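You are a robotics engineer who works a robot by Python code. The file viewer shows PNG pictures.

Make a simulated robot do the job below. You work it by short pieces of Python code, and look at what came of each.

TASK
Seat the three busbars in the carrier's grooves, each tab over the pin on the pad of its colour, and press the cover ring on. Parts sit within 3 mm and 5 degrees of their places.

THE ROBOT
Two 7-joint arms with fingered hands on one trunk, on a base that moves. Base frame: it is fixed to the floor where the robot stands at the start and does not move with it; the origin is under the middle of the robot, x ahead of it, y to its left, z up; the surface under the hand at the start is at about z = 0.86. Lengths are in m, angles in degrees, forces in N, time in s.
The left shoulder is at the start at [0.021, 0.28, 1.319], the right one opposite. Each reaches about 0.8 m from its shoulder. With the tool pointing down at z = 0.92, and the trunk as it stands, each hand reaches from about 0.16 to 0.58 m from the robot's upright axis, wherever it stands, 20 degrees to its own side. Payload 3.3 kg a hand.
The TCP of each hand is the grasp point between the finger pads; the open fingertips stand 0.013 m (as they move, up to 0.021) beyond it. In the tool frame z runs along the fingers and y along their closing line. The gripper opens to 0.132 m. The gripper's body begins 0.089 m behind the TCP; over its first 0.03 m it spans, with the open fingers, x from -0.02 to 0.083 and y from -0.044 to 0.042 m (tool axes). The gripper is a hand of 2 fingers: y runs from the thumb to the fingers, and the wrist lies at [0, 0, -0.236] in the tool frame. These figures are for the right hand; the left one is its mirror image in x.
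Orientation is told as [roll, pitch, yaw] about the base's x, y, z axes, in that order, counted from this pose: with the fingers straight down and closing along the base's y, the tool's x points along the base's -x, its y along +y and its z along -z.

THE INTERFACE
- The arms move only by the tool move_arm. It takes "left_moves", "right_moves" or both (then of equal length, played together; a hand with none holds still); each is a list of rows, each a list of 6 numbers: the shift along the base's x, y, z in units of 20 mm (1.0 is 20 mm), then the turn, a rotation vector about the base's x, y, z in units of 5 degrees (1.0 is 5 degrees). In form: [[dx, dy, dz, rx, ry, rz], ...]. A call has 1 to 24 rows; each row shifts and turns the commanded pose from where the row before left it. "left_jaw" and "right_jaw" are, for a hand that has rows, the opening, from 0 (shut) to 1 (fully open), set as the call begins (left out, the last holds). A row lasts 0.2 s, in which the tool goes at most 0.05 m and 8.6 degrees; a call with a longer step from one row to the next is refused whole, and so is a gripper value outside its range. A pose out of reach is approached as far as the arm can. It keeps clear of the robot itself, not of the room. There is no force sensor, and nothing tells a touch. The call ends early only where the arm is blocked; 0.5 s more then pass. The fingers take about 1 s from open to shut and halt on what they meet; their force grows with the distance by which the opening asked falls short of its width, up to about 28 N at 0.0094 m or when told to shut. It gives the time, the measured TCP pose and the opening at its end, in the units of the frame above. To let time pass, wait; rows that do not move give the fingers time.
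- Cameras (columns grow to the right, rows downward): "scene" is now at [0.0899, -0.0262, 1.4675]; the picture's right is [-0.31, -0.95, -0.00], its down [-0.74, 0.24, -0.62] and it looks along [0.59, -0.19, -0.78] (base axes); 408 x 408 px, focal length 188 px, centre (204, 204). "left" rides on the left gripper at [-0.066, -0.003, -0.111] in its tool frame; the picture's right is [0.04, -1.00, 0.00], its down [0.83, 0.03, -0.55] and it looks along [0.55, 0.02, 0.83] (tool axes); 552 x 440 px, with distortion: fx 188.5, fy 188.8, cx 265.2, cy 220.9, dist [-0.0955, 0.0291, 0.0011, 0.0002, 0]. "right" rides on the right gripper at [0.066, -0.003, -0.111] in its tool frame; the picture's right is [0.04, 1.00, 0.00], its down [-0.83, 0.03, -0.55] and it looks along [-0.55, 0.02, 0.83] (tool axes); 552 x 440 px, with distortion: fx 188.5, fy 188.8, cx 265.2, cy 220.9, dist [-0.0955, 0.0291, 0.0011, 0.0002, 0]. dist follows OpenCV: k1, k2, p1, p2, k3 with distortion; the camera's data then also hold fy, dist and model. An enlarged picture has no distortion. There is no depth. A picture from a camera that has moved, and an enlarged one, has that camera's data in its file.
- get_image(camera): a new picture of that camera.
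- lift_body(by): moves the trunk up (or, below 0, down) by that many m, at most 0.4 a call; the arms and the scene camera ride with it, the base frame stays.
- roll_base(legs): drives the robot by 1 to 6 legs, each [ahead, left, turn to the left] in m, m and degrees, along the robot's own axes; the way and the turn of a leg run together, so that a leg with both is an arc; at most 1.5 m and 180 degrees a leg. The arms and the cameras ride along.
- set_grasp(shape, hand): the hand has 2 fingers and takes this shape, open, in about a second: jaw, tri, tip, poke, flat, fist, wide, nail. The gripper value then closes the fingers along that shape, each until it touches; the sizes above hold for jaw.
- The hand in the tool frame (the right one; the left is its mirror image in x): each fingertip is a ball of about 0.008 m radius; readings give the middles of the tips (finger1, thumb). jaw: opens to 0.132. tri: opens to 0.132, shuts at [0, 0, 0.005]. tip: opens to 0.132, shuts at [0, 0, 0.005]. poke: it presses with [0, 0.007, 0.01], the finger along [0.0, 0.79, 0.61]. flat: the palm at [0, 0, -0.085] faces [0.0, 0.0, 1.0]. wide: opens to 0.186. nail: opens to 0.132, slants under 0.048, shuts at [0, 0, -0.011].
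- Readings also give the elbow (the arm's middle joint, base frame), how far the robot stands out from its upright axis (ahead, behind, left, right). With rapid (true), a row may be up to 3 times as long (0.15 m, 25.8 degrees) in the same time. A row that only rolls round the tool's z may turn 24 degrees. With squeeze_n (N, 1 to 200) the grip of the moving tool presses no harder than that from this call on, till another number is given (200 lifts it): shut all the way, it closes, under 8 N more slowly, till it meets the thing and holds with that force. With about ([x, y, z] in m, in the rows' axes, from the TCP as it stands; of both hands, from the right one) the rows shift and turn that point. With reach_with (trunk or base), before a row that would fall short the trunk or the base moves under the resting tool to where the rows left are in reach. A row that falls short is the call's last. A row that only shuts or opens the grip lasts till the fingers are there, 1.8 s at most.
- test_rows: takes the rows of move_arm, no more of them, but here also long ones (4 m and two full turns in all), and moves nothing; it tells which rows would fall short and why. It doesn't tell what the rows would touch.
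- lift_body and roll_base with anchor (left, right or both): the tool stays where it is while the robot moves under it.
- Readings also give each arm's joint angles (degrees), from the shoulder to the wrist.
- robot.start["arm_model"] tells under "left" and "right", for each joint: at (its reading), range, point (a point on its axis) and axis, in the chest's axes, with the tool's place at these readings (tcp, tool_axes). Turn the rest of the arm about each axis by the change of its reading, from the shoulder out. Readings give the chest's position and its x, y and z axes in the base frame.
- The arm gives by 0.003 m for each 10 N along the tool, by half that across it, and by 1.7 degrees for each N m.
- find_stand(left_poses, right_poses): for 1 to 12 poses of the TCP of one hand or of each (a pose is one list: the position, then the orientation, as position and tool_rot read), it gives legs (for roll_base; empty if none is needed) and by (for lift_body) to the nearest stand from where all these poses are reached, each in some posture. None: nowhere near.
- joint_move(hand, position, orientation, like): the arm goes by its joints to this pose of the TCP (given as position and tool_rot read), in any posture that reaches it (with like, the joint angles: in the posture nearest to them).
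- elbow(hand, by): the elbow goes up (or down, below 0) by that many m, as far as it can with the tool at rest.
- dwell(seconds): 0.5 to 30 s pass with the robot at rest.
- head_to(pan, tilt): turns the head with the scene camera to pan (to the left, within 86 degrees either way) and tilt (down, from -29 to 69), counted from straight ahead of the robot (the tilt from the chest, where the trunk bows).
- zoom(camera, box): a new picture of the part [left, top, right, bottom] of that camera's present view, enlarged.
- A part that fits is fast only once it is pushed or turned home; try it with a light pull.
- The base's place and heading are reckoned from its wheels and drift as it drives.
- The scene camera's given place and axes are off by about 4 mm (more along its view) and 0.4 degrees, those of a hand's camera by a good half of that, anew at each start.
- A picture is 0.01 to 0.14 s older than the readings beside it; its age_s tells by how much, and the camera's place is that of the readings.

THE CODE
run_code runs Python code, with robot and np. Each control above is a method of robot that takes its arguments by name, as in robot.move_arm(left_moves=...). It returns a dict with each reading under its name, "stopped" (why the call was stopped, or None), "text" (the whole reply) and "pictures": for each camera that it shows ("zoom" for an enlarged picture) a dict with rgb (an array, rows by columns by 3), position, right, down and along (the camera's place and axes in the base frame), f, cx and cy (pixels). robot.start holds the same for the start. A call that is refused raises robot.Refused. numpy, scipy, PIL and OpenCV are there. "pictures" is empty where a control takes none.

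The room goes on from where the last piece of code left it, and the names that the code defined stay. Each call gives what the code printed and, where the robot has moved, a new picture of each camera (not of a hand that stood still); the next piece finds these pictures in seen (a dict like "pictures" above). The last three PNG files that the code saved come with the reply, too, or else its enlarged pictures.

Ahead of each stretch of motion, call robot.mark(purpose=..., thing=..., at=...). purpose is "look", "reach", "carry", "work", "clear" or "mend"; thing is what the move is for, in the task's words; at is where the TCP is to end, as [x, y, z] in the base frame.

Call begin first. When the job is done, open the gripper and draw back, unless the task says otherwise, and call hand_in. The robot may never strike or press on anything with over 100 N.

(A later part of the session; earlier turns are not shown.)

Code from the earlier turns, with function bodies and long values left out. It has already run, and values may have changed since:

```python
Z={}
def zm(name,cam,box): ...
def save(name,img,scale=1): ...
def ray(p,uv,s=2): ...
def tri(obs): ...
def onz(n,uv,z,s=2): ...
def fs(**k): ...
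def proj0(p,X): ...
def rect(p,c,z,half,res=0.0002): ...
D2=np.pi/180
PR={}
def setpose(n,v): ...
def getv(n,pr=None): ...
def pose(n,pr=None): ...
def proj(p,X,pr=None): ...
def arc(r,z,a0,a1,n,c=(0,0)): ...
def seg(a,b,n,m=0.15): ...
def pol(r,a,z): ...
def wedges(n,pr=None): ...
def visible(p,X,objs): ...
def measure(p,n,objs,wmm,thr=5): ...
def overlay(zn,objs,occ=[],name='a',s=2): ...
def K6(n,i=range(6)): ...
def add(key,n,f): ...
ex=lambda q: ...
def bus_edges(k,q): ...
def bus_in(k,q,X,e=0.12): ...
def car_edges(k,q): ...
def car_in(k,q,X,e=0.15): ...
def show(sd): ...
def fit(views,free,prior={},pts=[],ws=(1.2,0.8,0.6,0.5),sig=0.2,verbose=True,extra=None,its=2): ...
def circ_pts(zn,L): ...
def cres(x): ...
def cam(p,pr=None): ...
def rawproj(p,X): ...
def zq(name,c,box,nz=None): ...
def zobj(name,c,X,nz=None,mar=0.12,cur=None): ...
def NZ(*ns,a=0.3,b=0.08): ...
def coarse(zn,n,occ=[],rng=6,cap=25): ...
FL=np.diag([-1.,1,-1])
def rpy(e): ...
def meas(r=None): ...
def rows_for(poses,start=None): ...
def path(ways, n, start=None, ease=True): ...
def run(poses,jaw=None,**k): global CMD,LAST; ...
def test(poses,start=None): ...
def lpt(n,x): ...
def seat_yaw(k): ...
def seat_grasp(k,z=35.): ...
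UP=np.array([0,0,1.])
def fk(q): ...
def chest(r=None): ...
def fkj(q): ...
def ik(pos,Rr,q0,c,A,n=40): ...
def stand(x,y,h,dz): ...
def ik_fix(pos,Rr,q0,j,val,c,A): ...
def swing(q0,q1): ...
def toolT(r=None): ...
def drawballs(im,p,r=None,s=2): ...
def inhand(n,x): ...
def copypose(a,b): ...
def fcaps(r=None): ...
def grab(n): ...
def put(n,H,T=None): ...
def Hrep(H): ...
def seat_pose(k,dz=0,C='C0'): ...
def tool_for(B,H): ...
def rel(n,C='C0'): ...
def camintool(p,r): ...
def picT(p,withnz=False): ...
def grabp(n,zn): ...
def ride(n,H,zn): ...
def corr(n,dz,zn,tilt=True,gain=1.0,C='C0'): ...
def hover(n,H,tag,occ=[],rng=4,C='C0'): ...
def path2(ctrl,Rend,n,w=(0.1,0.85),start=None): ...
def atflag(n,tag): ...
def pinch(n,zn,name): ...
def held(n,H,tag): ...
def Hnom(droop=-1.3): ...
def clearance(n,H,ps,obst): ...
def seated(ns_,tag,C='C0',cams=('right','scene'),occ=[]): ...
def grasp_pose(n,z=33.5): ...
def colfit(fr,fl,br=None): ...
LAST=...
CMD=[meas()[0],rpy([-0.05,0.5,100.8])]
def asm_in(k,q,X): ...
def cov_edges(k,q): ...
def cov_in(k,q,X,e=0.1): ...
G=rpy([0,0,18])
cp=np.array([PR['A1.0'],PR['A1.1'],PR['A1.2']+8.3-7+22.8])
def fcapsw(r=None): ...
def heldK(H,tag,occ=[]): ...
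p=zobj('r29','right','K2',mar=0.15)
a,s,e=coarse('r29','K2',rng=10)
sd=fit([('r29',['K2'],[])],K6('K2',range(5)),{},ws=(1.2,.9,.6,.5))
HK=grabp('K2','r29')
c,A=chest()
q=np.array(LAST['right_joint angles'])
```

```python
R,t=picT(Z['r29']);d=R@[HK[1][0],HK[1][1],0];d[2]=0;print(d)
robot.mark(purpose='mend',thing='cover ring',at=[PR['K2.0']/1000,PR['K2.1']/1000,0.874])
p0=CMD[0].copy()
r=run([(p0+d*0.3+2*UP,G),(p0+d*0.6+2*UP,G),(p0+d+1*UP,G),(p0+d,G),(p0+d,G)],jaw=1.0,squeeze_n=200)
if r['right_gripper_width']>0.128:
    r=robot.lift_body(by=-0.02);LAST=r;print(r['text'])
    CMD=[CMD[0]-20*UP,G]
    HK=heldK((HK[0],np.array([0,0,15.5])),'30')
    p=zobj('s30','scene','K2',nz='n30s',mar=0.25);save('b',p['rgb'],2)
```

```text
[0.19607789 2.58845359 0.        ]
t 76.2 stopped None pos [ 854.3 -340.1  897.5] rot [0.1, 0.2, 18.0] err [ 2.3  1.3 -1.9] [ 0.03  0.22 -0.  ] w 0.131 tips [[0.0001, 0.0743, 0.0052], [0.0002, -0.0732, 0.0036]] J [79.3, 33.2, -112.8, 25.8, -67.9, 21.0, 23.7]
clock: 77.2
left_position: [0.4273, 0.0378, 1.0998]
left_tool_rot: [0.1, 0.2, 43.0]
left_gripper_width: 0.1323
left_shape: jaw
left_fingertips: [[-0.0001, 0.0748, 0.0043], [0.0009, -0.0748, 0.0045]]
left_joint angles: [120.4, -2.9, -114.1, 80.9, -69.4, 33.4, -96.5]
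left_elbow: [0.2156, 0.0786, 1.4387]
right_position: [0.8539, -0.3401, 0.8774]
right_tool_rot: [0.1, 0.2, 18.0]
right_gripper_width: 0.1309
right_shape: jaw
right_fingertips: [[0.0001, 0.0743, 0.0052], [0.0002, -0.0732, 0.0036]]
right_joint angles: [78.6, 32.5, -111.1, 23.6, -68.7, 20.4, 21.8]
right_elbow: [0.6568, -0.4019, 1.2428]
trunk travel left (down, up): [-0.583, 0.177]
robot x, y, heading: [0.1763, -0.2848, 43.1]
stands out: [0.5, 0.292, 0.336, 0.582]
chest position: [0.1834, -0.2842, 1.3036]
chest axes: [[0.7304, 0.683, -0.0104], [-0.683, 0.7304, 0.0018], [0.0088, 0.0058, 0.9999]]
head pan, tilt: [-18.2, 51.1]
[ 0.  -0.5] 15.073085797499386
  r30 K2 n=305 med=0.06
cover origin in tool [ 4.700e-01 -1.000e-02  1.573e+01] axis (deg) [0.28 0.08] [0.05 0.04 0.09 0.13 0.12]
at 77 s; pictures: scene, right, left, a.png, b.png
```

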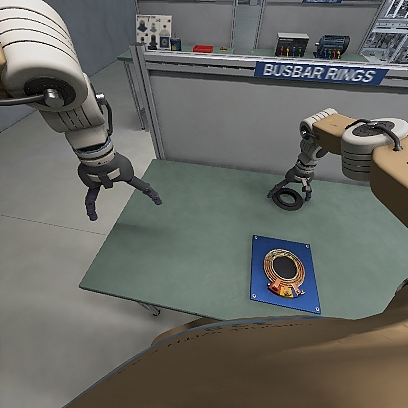

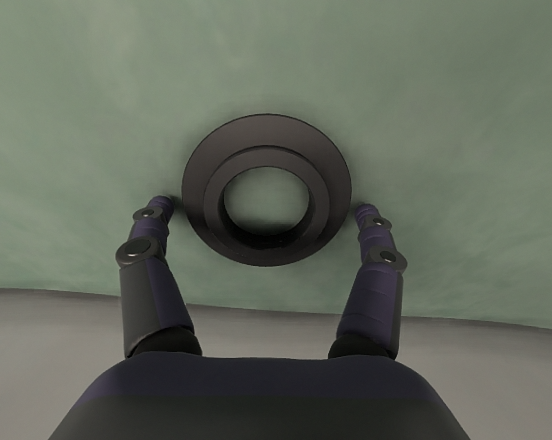

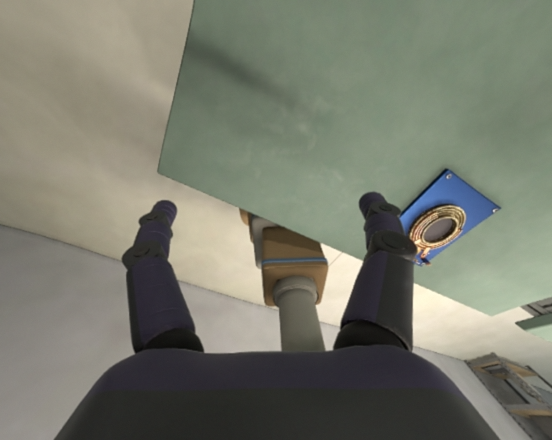

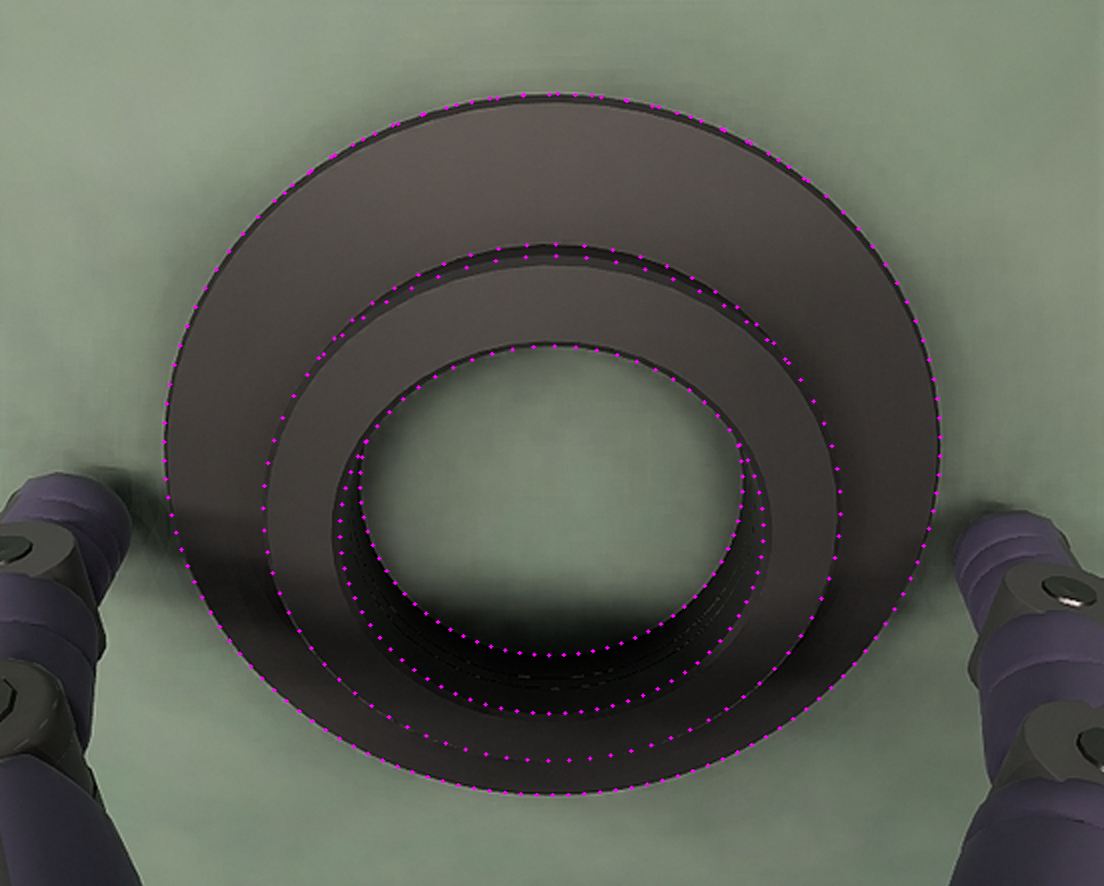

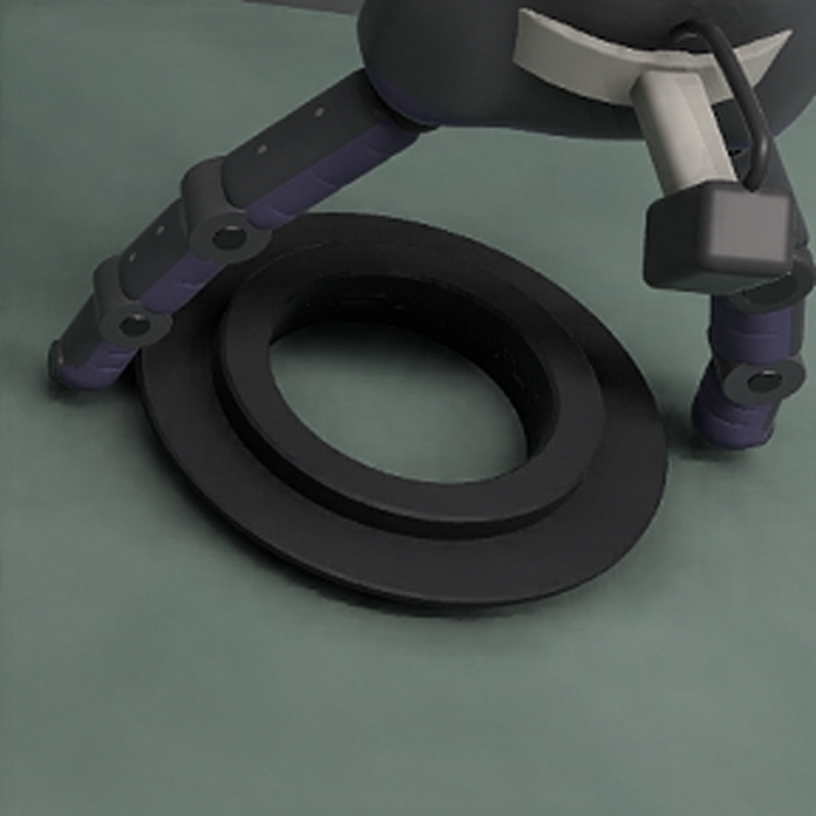

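```python
robot.mark(purpose='reach',thing='cover ring',at=[PR['K2.0']/1000,PR['K2.1']/1000,0.874])
r=run(path([(CMD[0]-3.8*UP,G)],2))
HK=heldK((HK[0],np.array([0,0,12.])),'31')
p=zq('r31a','right',[135,175,205,235]);p2=zq('r31b','right',[330,180,400,240])
save('b',np.hstack([p['rgb'],p2['rgb']]),1)
```

```text
t 78.0 stopped None pos [ 853.4 -340.7  875.2] rot [0.1, 0.2, 18.0] err [ 1.4  0.7 -0.4] [ 0.03  0.22 -0.  ] w 0.1309 tips [[0.0001, 0.0743, 0.0052], [0.0002, -0.0732, 0.0036]] J [78.2, 31.4, -113.3, 22.0, -67.7, 22.6, 22.3]
[-0.5 -1.5] 11.205569195541255
  r31 K2 n=310 med=0.05
cover origin in tool [ 1.25 -0.5  12.52] axis (deg) [0.29 0.07] [0.04 0.04 0.09 0.12 0.11]
at 78 s; pictures: scene, right, a.png, b.png
```

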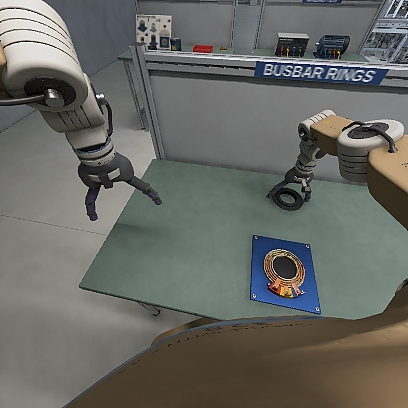

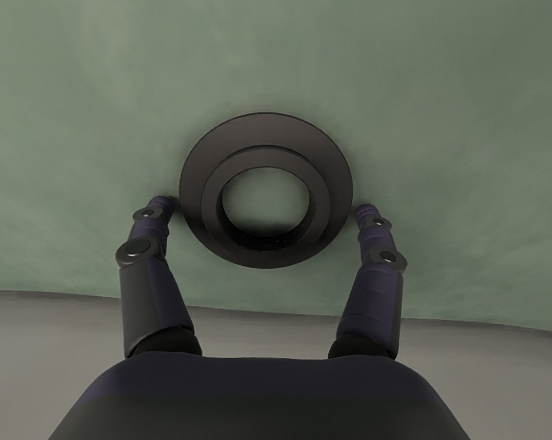

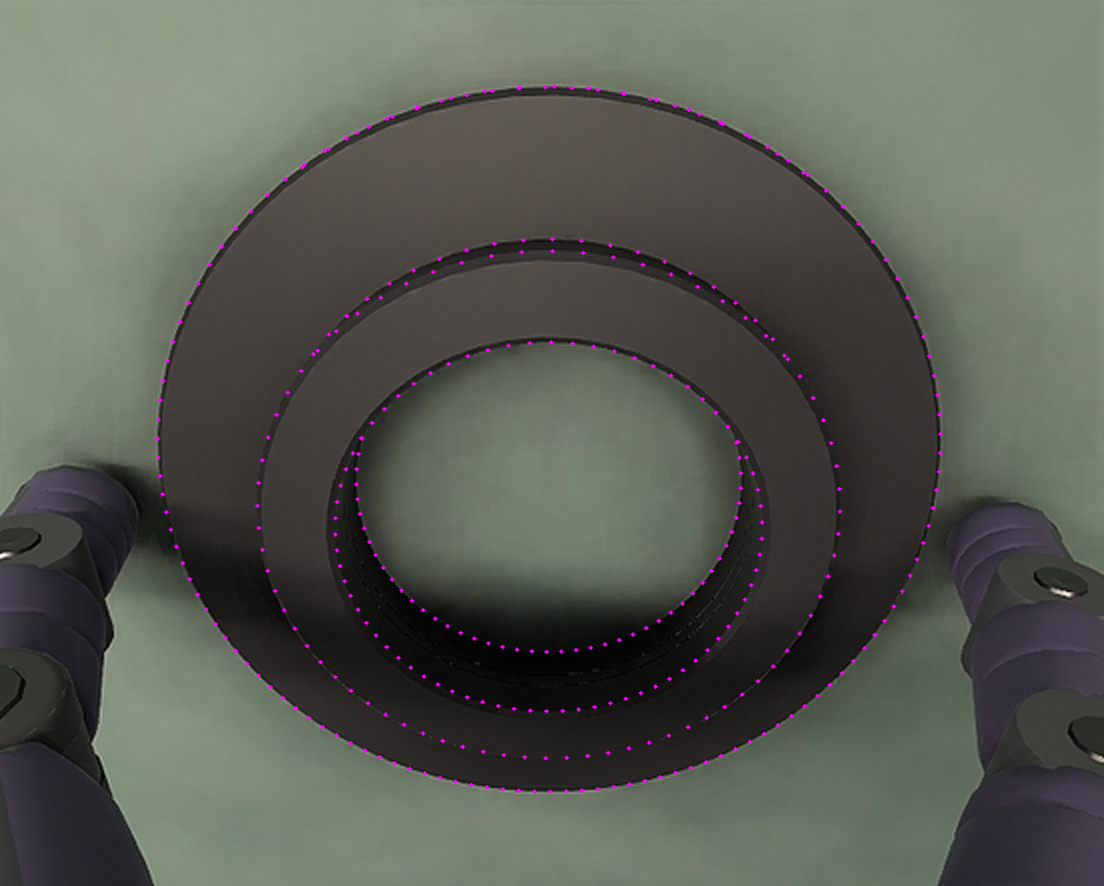

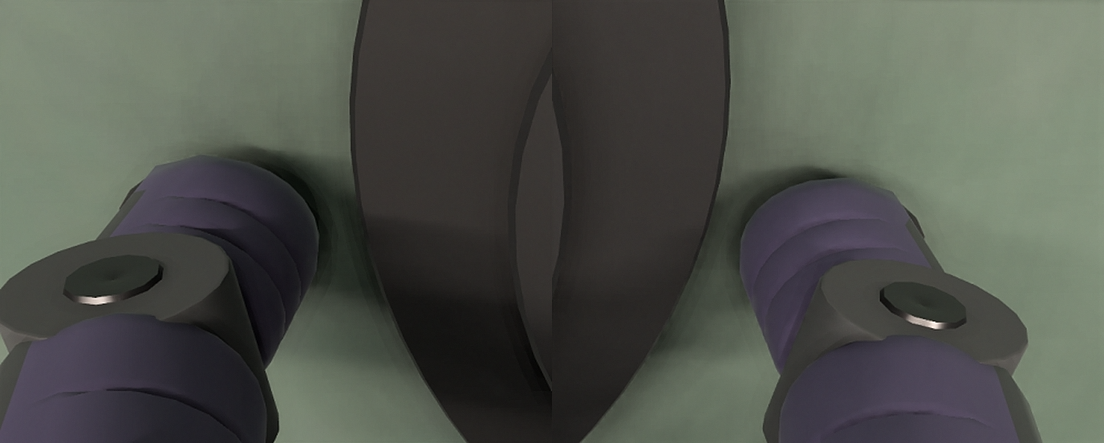

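```python
r=run([(CMD[0],G)],jaw=0,squeeze_n=7.5)
HK=heldK(HK,'32')
p=zq('r32a','right',[135,175,205,235]);p2=zq('r32b','right',[330,180,400,240])
save('b',np.hstack([p['rgb'],p2['rgb']]),1)
p=zobj('s32','scene','K2',nz='n32s',mar=0.25);save('c',p['rgb'],2)
```

```text
t 79.4 stopped None pos [ 854.5 -339.9  873.4] rot [0.1, 0.2, 18.0] err [ 2.5  1.5 -2.2] [ 0.03  0.22 -0.  ] w 0.1178 tips [[-0.0007, 0.066, 0.0059], [0.0004, -0.0671, 0.0051]] J [78.1, 31.5, -112.9, 22.2, -67.8, 22.2, 22.3]
[-0.5   0.75] 15.584971819465379
  r32 K2 n=294 med=0.06
cover origin in tool [ 0.68 -0.99 11.96] axis (deg) [0.32 0.05] [0.05 0.04 0.09 0.13 0.12]
at 79 s; pictures: scene, right, a.png, b.png, c.png
```

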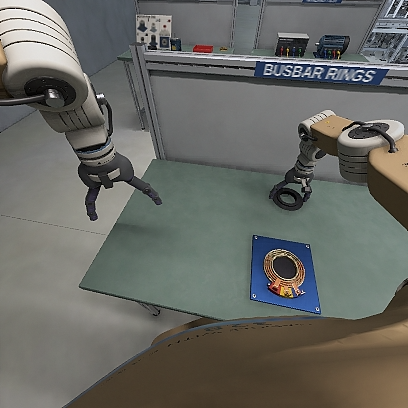

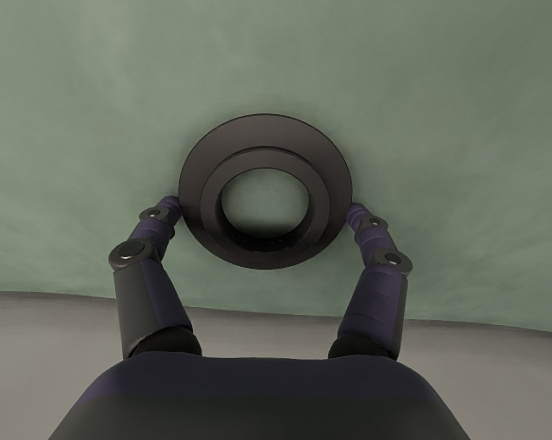

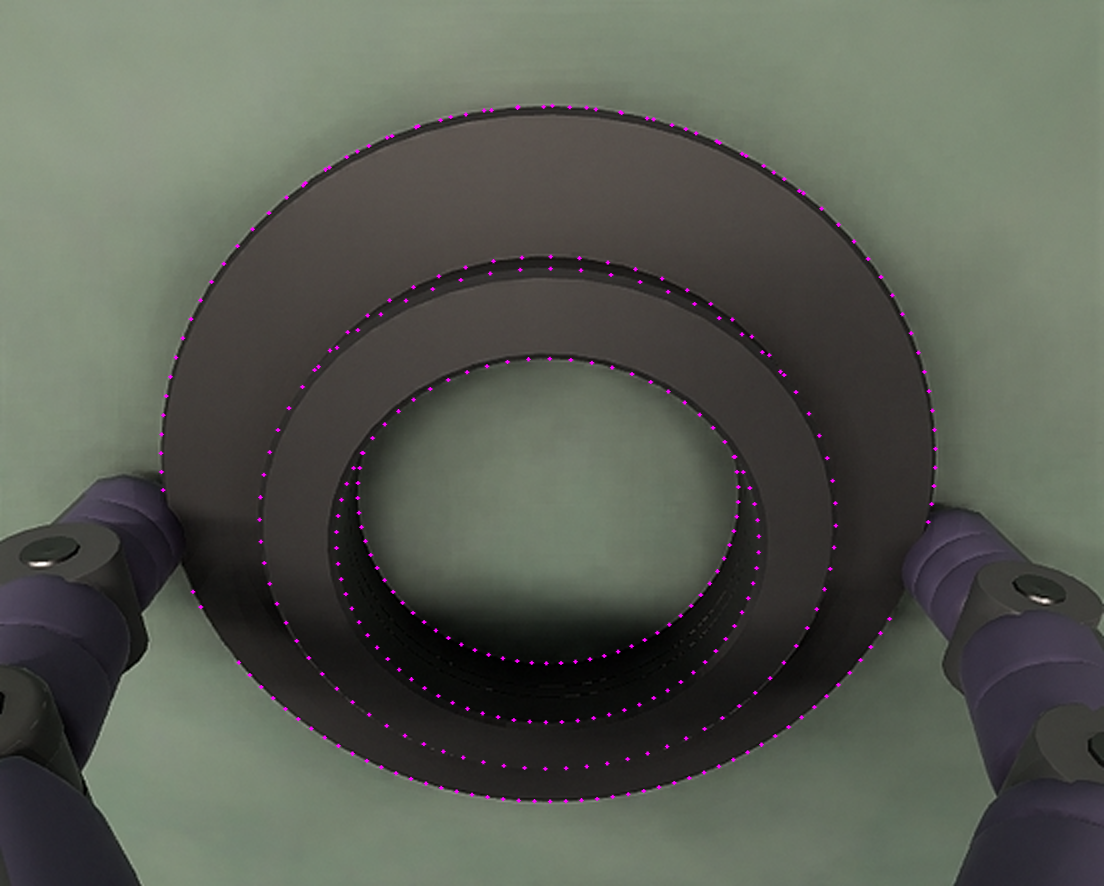

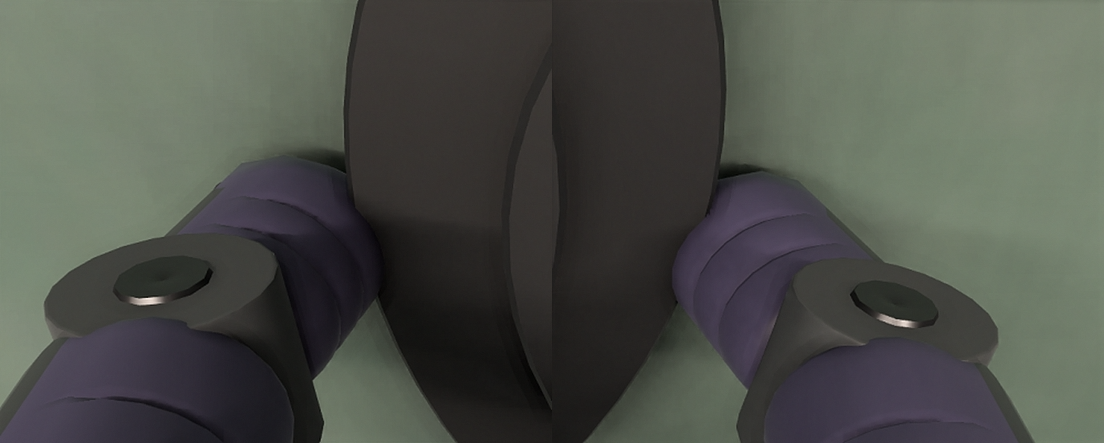

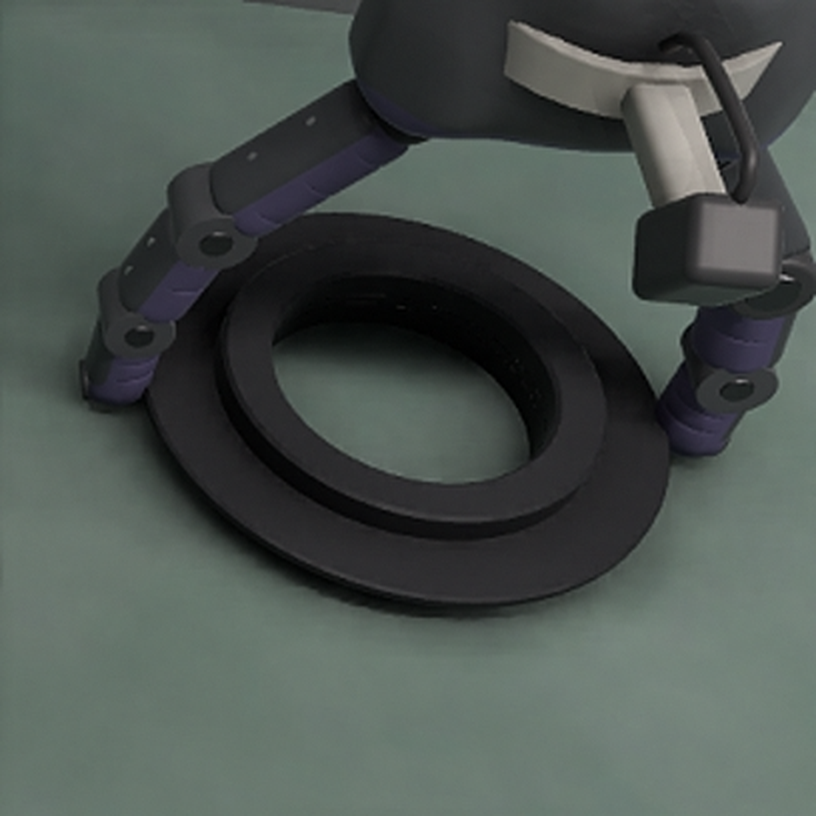

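```python
robot.mark(purpose='carry',thing='cover ring',at=((cp-11*UP)/1000).tolist())
r=run(path([(CMD[0]+10*UP,G)],4))
HK=heldK(HK,'33');print(np.round(getv('K2'),2))
p=zq('r33a','right',[135,175,205,235]);p2=zq('r33b','right',[330,180,400,240])
save('b',np.hstack([p['rgb'],p2['rgb']]),1)
p=zobj('s33','scene','K2',nz='n33s',mar=0.25);save('c',p['rgb'],2)
```

```text
t 80.8 stopped None pos [ 853.3 -341.3  885.4] rot [0.1, 0.2, 18.0] err [ 1.3  0.1 -0.2] [ 0.03  0.22 -0.  ] w 0.1175 tips [[-0.0007, 0.066, 0.0059], [0.0004, -0.0671, 0.0051]] J [80.2, 34.9, -109.7, 28.3, -69.7, 17.8, 23.1]
[0. 0.] 14.418086356760135
  r33 K2 n=276 med=0.05
cover origin in tool [ 0.58 -0.99 12.1 ] axis (deg) [0.91 0.01] [0.05 0.04 0.09 0.13 0.12]
[ 8.5211e+02 -3.4138e+02  8.7201e+02  3.4000e-01 -6.8000e-01  7.0000e-02]
at 81 s; pictures: scene, right, a.png, b.png, c.png
```

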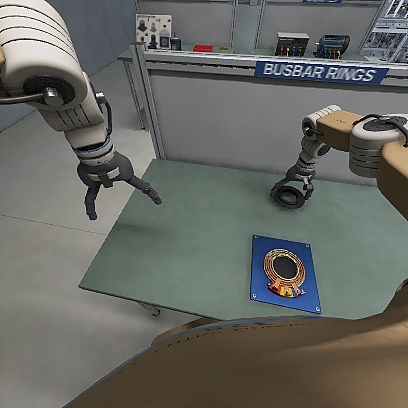

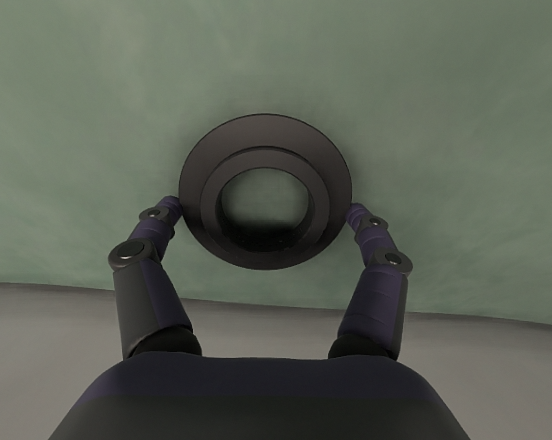

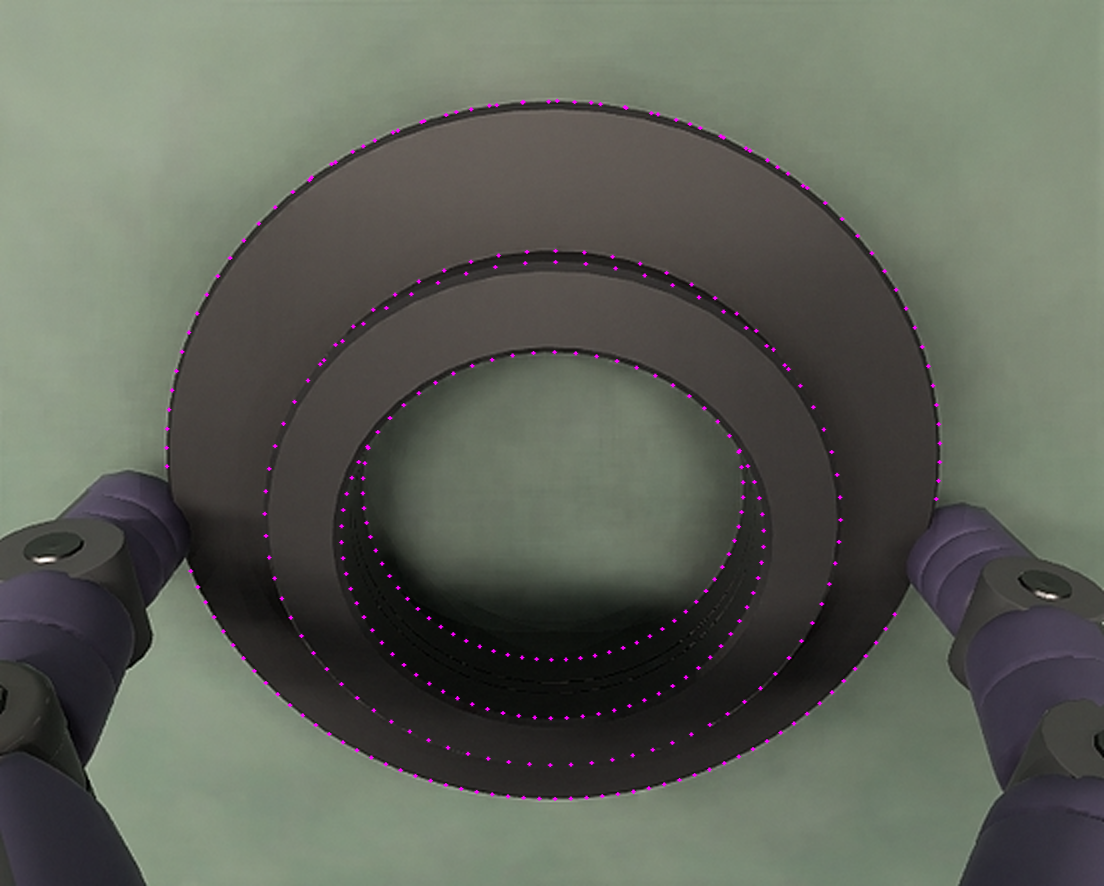

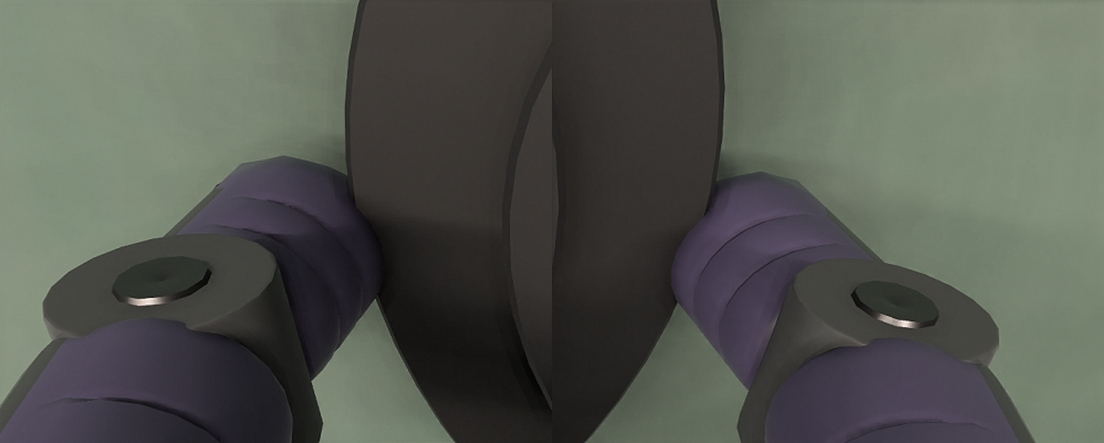

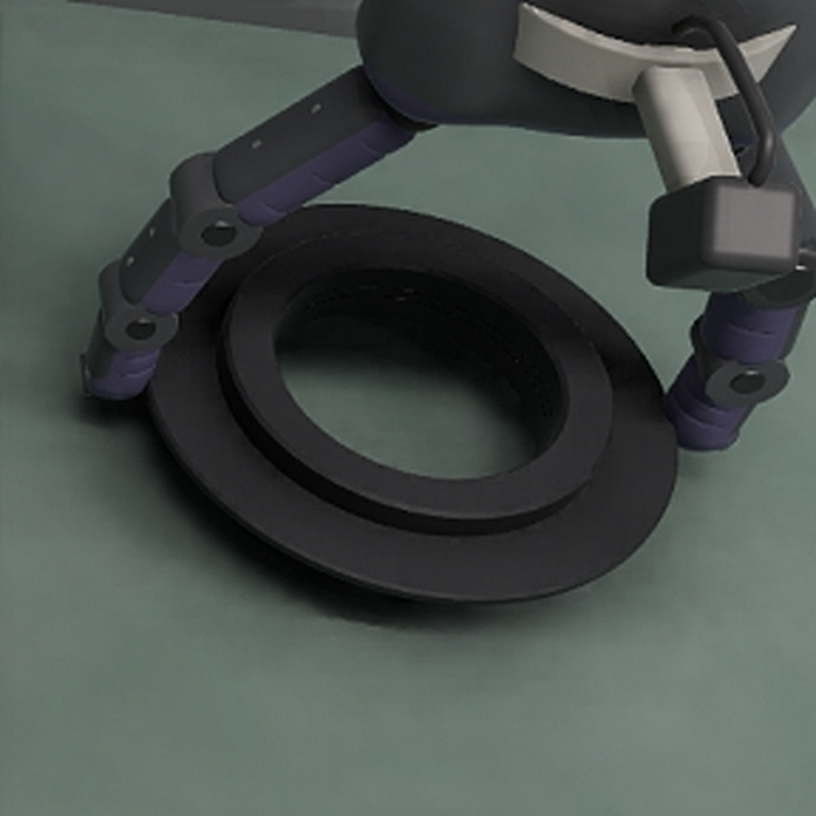

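```python
r=robot.lift_body(by=0.05);LAST=r;print(r['stopped'],r['right_position'],r['right_gripper_width'],r['right_tool_rot'])
CMD=[CMD[0]+50*UP,G]
HK=heldK(HK,'34')
hubtop=PR['A1.2']+PR['hz']
Rg=G.as_matrix()@FL
hp=np.array([PR['A1.0'],PR['A1.1'],hubtop+6])-Rg@HK[1];p0=CMD[0];print(hp)
ps=path2([(p0+hp)/2*[1,1,0]+[0,0,p0[2]],hp+25*UP,hp+20*UP,hp],G,20)
res=robot.test_rows(right_moves=rows_for(ps));print(res['text'])
print([np.round(q-hp).tolist() for q,_ in ps])
```

```text
None [0.8549, -0.3401, 0.9337] 0.1175 [0.1, 0.2, 18.0]
[0. 0.] 17.40413966625928
  r34 K2 n=287 med=0.05
cover origin in tool [ 0.56 -0.99 12.11] axis (deg) [0.95 0.  ] [0.05 0.04 0.09 0.13 0.12]
[ 550.78873999 -374.94632541  908.2069437 ]
max step 28.8 mm 0.0 deg
every row is in reach
right fingertips at the last pose, as now bent (base frame): [[0.53, -0.313, 0.901], [0.571, -0.439, 0.903]]
[[284.0, 32.0, 27.0], [263.0, 29.0, 27.0], [238.0, 27.0, 27.0], [212.0, 24.0, 27.0], [183.0, 20.0, 27.0], [155.0, 17.0, 26.0], [127.0, 14.0, 26.0], [101.0, 11.0, 25.0], [77.0, 9.0, 24.0], [56.0, 6.0, 23.0], [39.0, 4.0, 21.0], [26.0, 3.0, 20.0], [16.0, 2.0, 18.0], [9.0, 1.0, 15.0], [5.0, 1.0, 13.0], [2.0, 0.0, 10.0], [1.0, 0.0, 7.0], [0.0, 0.0, 5.0], [0.0, 0.0, 2.0], [0.0, 0.0, 0.0]]
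at 82 s; pictures: scene, right, left, a.png
```

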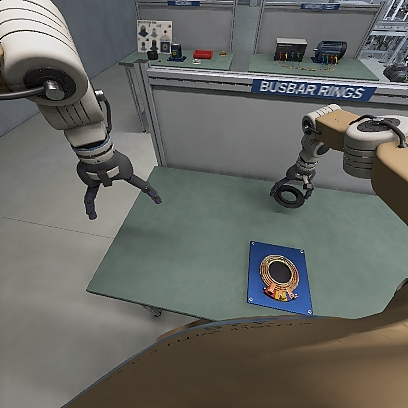

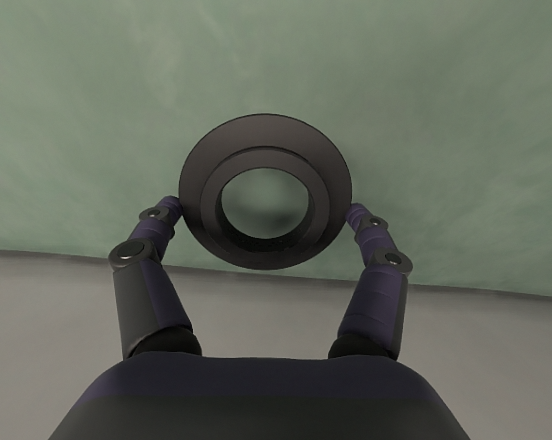

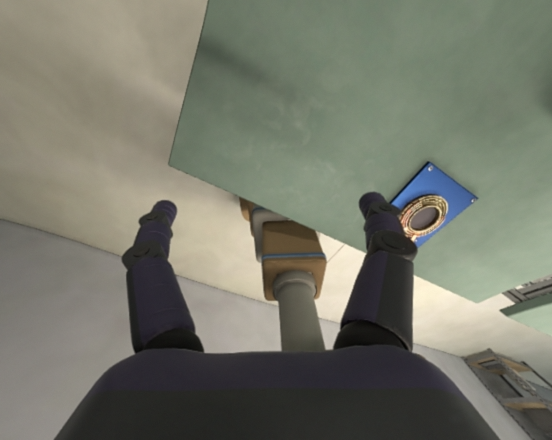

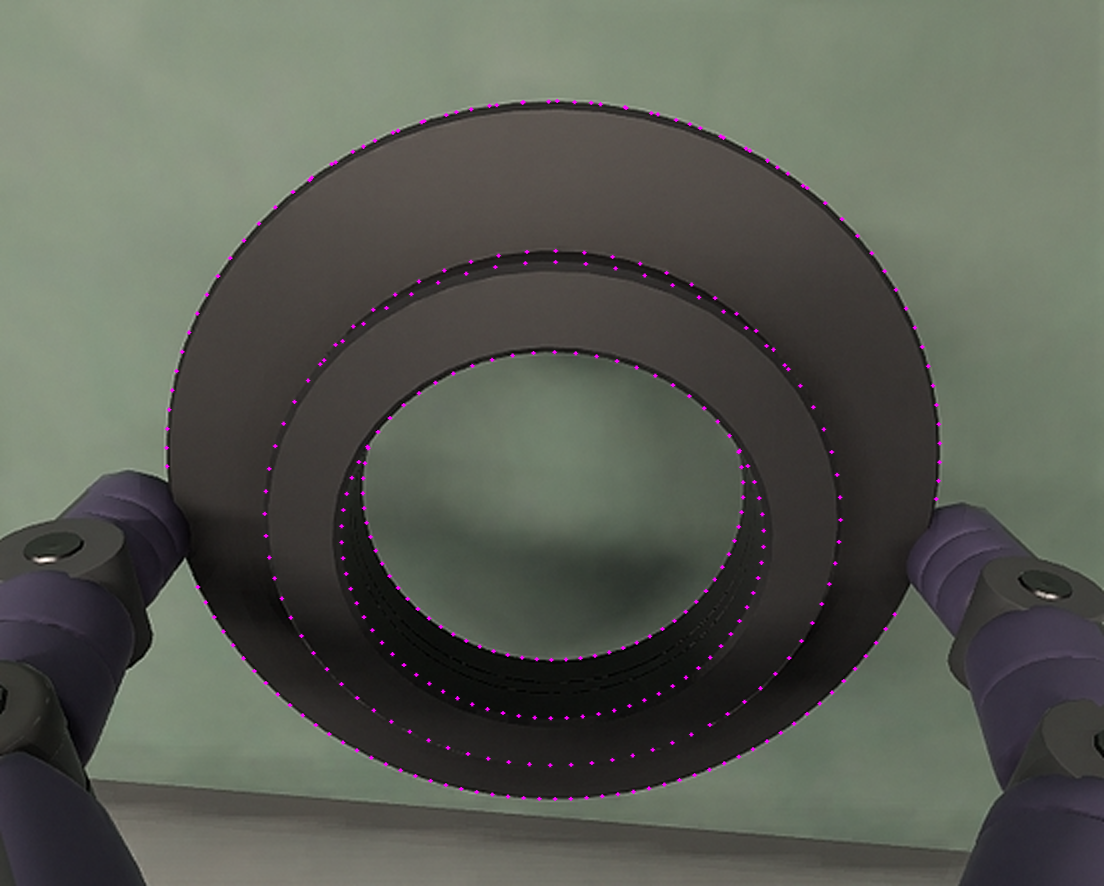

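```python
r=run(ps)
def relK(n='K3',A='A1'):
    Ra,ta=pose(A);Rn,tn=pose(n);d=tn-ta
    print(' cover vs carrier: xy (base axes)',np.round(d[:2],2),'flange underside over hub top',round(d[2]+PR['cfb']-PR['hz'],2),'tilt deg',np.round(Rn[:2,2]/D2,2))
def hoverK(H,tag,held=True):
    n='K3';C='A1'
    cr=robot.get_image(camera='right')['pictures']['right'];cs=robot.get_image(camera='scene')['pictures']['scene']
    if held: put(n,H,picT(cr))
    X=np.vstack([wedges(n)[0],wedges(C)[0]]);nr,ns=f'n{tag}r',f'n{tag}s'
    p=zobj('r'+tag,'right',X,nz=nr,cur=cr,mar=0.04);p['caps']=fcapsw()[:-1]
    p=zobj('r'+tag+'f','right',np.array([lpt(C,pol(r_,a_,z_)) for r_ in(55,85) for a_ in(-38,0,38) for z_ in(0,34)]),nz=nr,cur=cr,mar=0.04);p['caps']=[]
    p=zobj('s'+tag,'scene',X,nz=ns,cur=cs,mar=0.08);p['caps']=fcapsw()
    Rt,tt=picT(cr);p['caps'].append((tt+Rt@[20,0,-125],tt+Rt@[72,0,-118],24.))
    for zn,nz,zs in(('r'+tag+'f',nr,['r'+tag,'r'+tag+'f']),('s'+tag,ns,['s'+tag])):
        a,s,e=coarse(zn,C,[n],rng=5);print(zn,'shift',np.round(s,1),round(float(e),1),end='; ')
        fit([],K6(nz),NZ(nz,a=1,b=.2),a,ws=(0,))
        if zn[0]=='r' and held: ride(n,H,zn)
        fit([(z,[C],[n]) for z in zs],K6(nz),NZ(nz,a=1,b=.3),ws=(.8,.5),verbose=False)
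        if zn[0]=='r' and held: ride(n,H,zn)
    k5=K6(n,range(5))
    fit([('r'+tag,[n],[C])],k5,{k:(PR[k],1.5) for k in k5},ws=(1.2,.9,.6));relK()
    V=[('r'+tag,[n,C],[]),('r'+tag+'f',[C],[n]),('s'+tag,[n,C],[])]
    pr=NZ(nr,ns,a=1.,b=.25)
    sd=fit(V,k5+list(pr),pr,ws=(.7,.5,.4))
    relK();H=grabp(n,'r'+tag);print(' in hand',np.round(H[1],2),np.round(H[0][:2,2]/D2,2),'tool',np.round(picT(Z['r'+tag],True)[1]-CMD[0],2))
    overlay('r'+tag,[n,C],name='a');overlay('s'+tag,[n,C],name='b');overlay('r'+tag+'f',[n,C],name='c')
    return H
HK=hoverK(HK,'35')
```

```text
t 86.3 stopped None pos [ 550.2 -375.1  907.6] rot [0.0, 0.3, 18.0] err [-0.6 -0.2 -0.6] [-0.09  0.29  0.  ] w 0.1174 tips [[-0.0007, 0.066, 0.0059], [0.0004, -0.0671, 0.0051]] J [67.4, 57.0, -104.2, 129.9, -71.1, -30.4, 94.4]
r35f shift [-0.5  0.8] 18.8; s35 shift [0.8 0.5] 22.4;   r35 K3 n=300 med=0.06
 cover vs carrier: xy (base axes) [-2.11  1.5 ] flange underside over hub top 10.88 tilt deg [-0.82 -0.94]
  r35 K3 n=299 med=0.06; r35 A1 n=239 med=0.07; r35f A1 n=232 med=0.05; s35 K3 n=152 med=0.16; s35 A1 n=239 med=0.11
 cover vs carrier: xy (base axes) [-2.1   1.55] flange underside over hub top 10.6 tilt deg [-0.85 -0.95]
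 in hand [ 0.49 -0.75 12.94] [ 1.47 -0.55] tool [-2.01  1.3  -1.56]
at 86 s; pictures: scene, right, a.png, b.png, c.png
```

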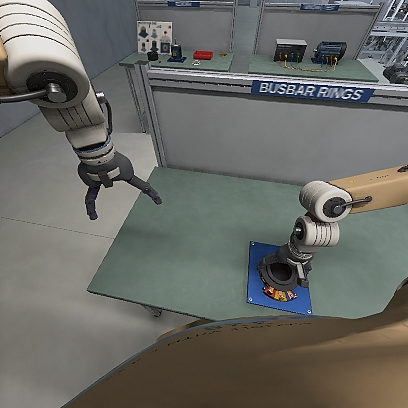

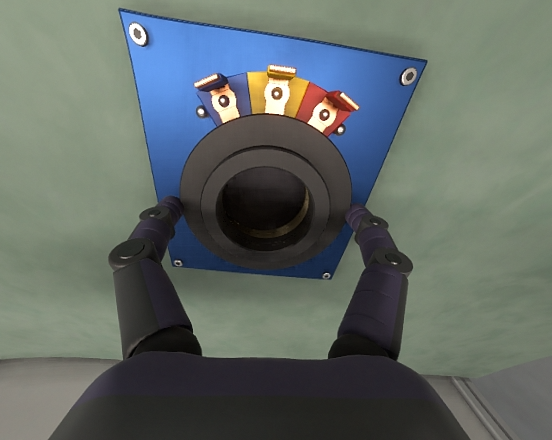

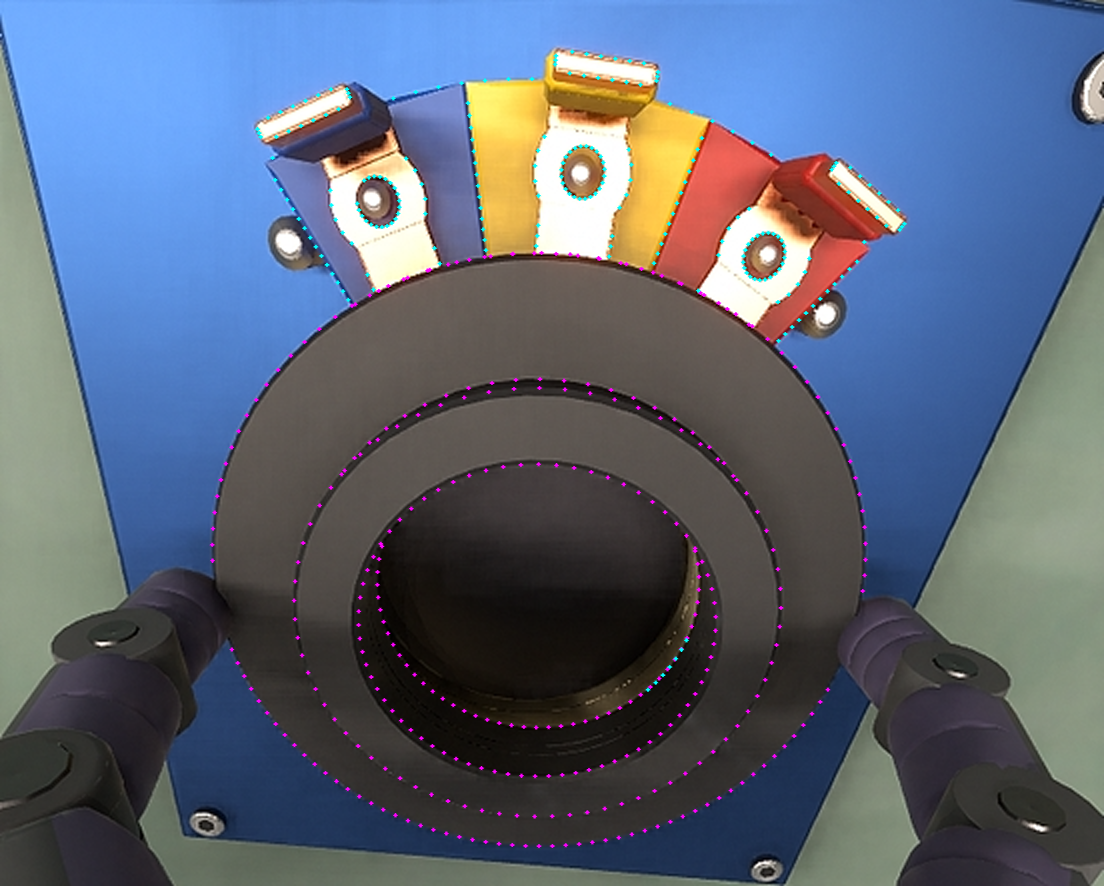

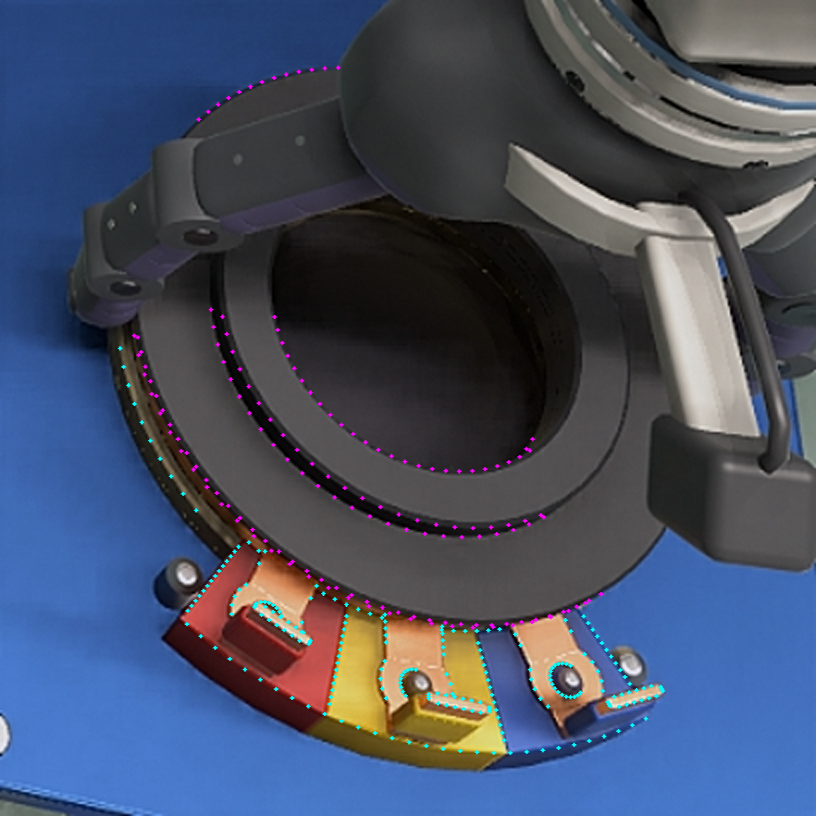

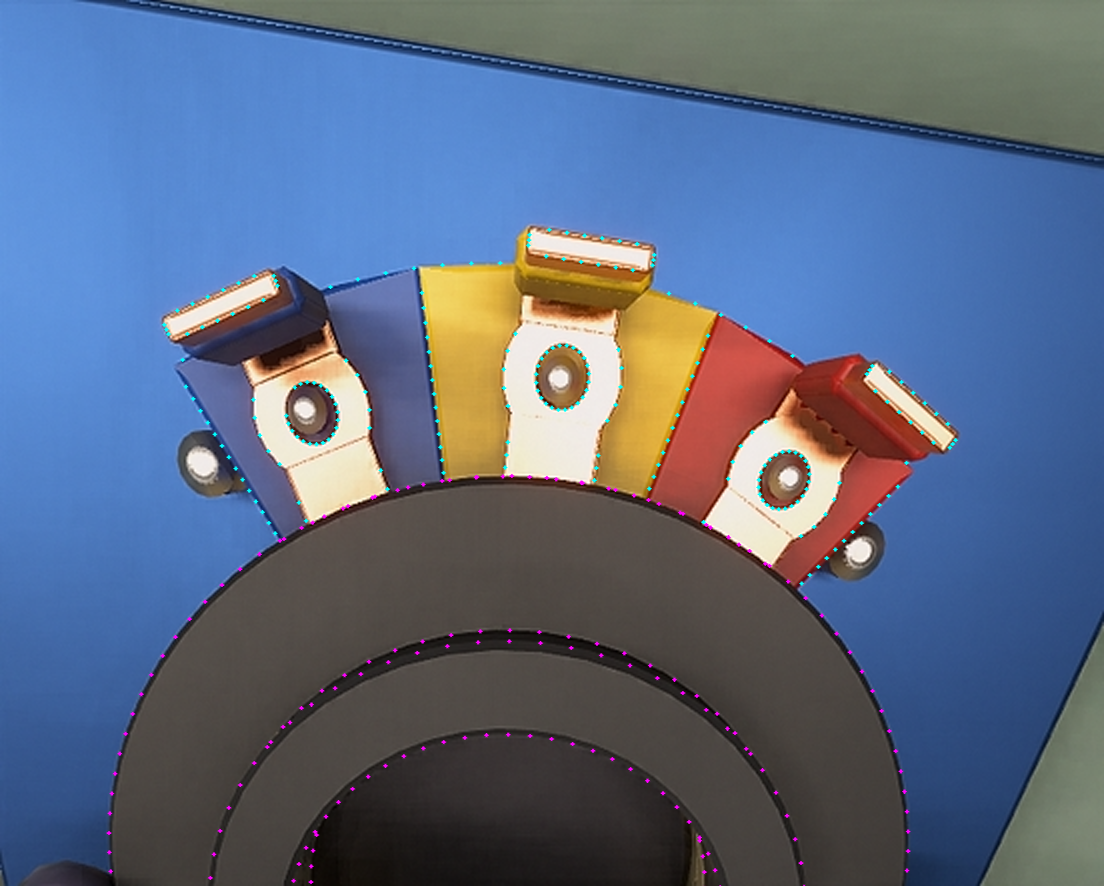

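```python
H34=grabp('K2','r34');H35=HK
ride('K3',H34,'r35');relK()
idx,M,N,sc=measure(Z['r35'],'K3',['K3','A1'],0.6);e=((proj(Z['r35'],wedges('K3')[0][idx])-M)*N).sum(1)/sc
ends=np.cumsum([72,72,72,120,90,72]);names=['bore top','collar top','collar base','flange top','flange bottom','bore bottom']
for i,nm in enumerate(names):
    m=(idx<ends[i])&(idx>=(ends[i-1] if i else 0));print(nm,m.sum(),np.round(e[m][::4],2))
overlay('r35',['K3','A1'],name='a');overlay('s35',['K3','A1'],name='b');
```

```text
cover vs carrier: xy (base axes) [-2.08  1.29] flange underside over hub top 11.43 tilt deg [-0.53 -0.27]
bore top 58 [ 0.4   0.37  0.27  0.19  0.19  0.08  0.17  0.13 -0.26 -0.38 -0.31 -0.51
  0.08  0.51  0.47]
collar top 52 [ 0.22  0.08 -0.22 -0.21 -0.1  -0.23 -0.37 -0.5  -0.45 -0.22  0.12  0.29
  0.43]
collar base 21 [-0.24 -0.2  -0.23 -0.28 -0.14 -0.15]
flange top 97 [ 0.45  0.28  0.14  0.13  0.13 -0.    0.02  0.03 -0.07 -0.04  0.04  0.03
  0.07  0.03 -0.06 -0.05 -0.04  0.12  0.22  0.38  0.54  0.63  0.64  0.71
  0.54]
flange bottom 17 [-0.1  -0.05  0.08  0.11  0.12]
bore bottom 40 [ 0.31  0.21  0.13  0.03 -0.01 -0.11 -0.19  0.43  0.52  0.69]
at 86 s; pictures: a.png, b.png
```

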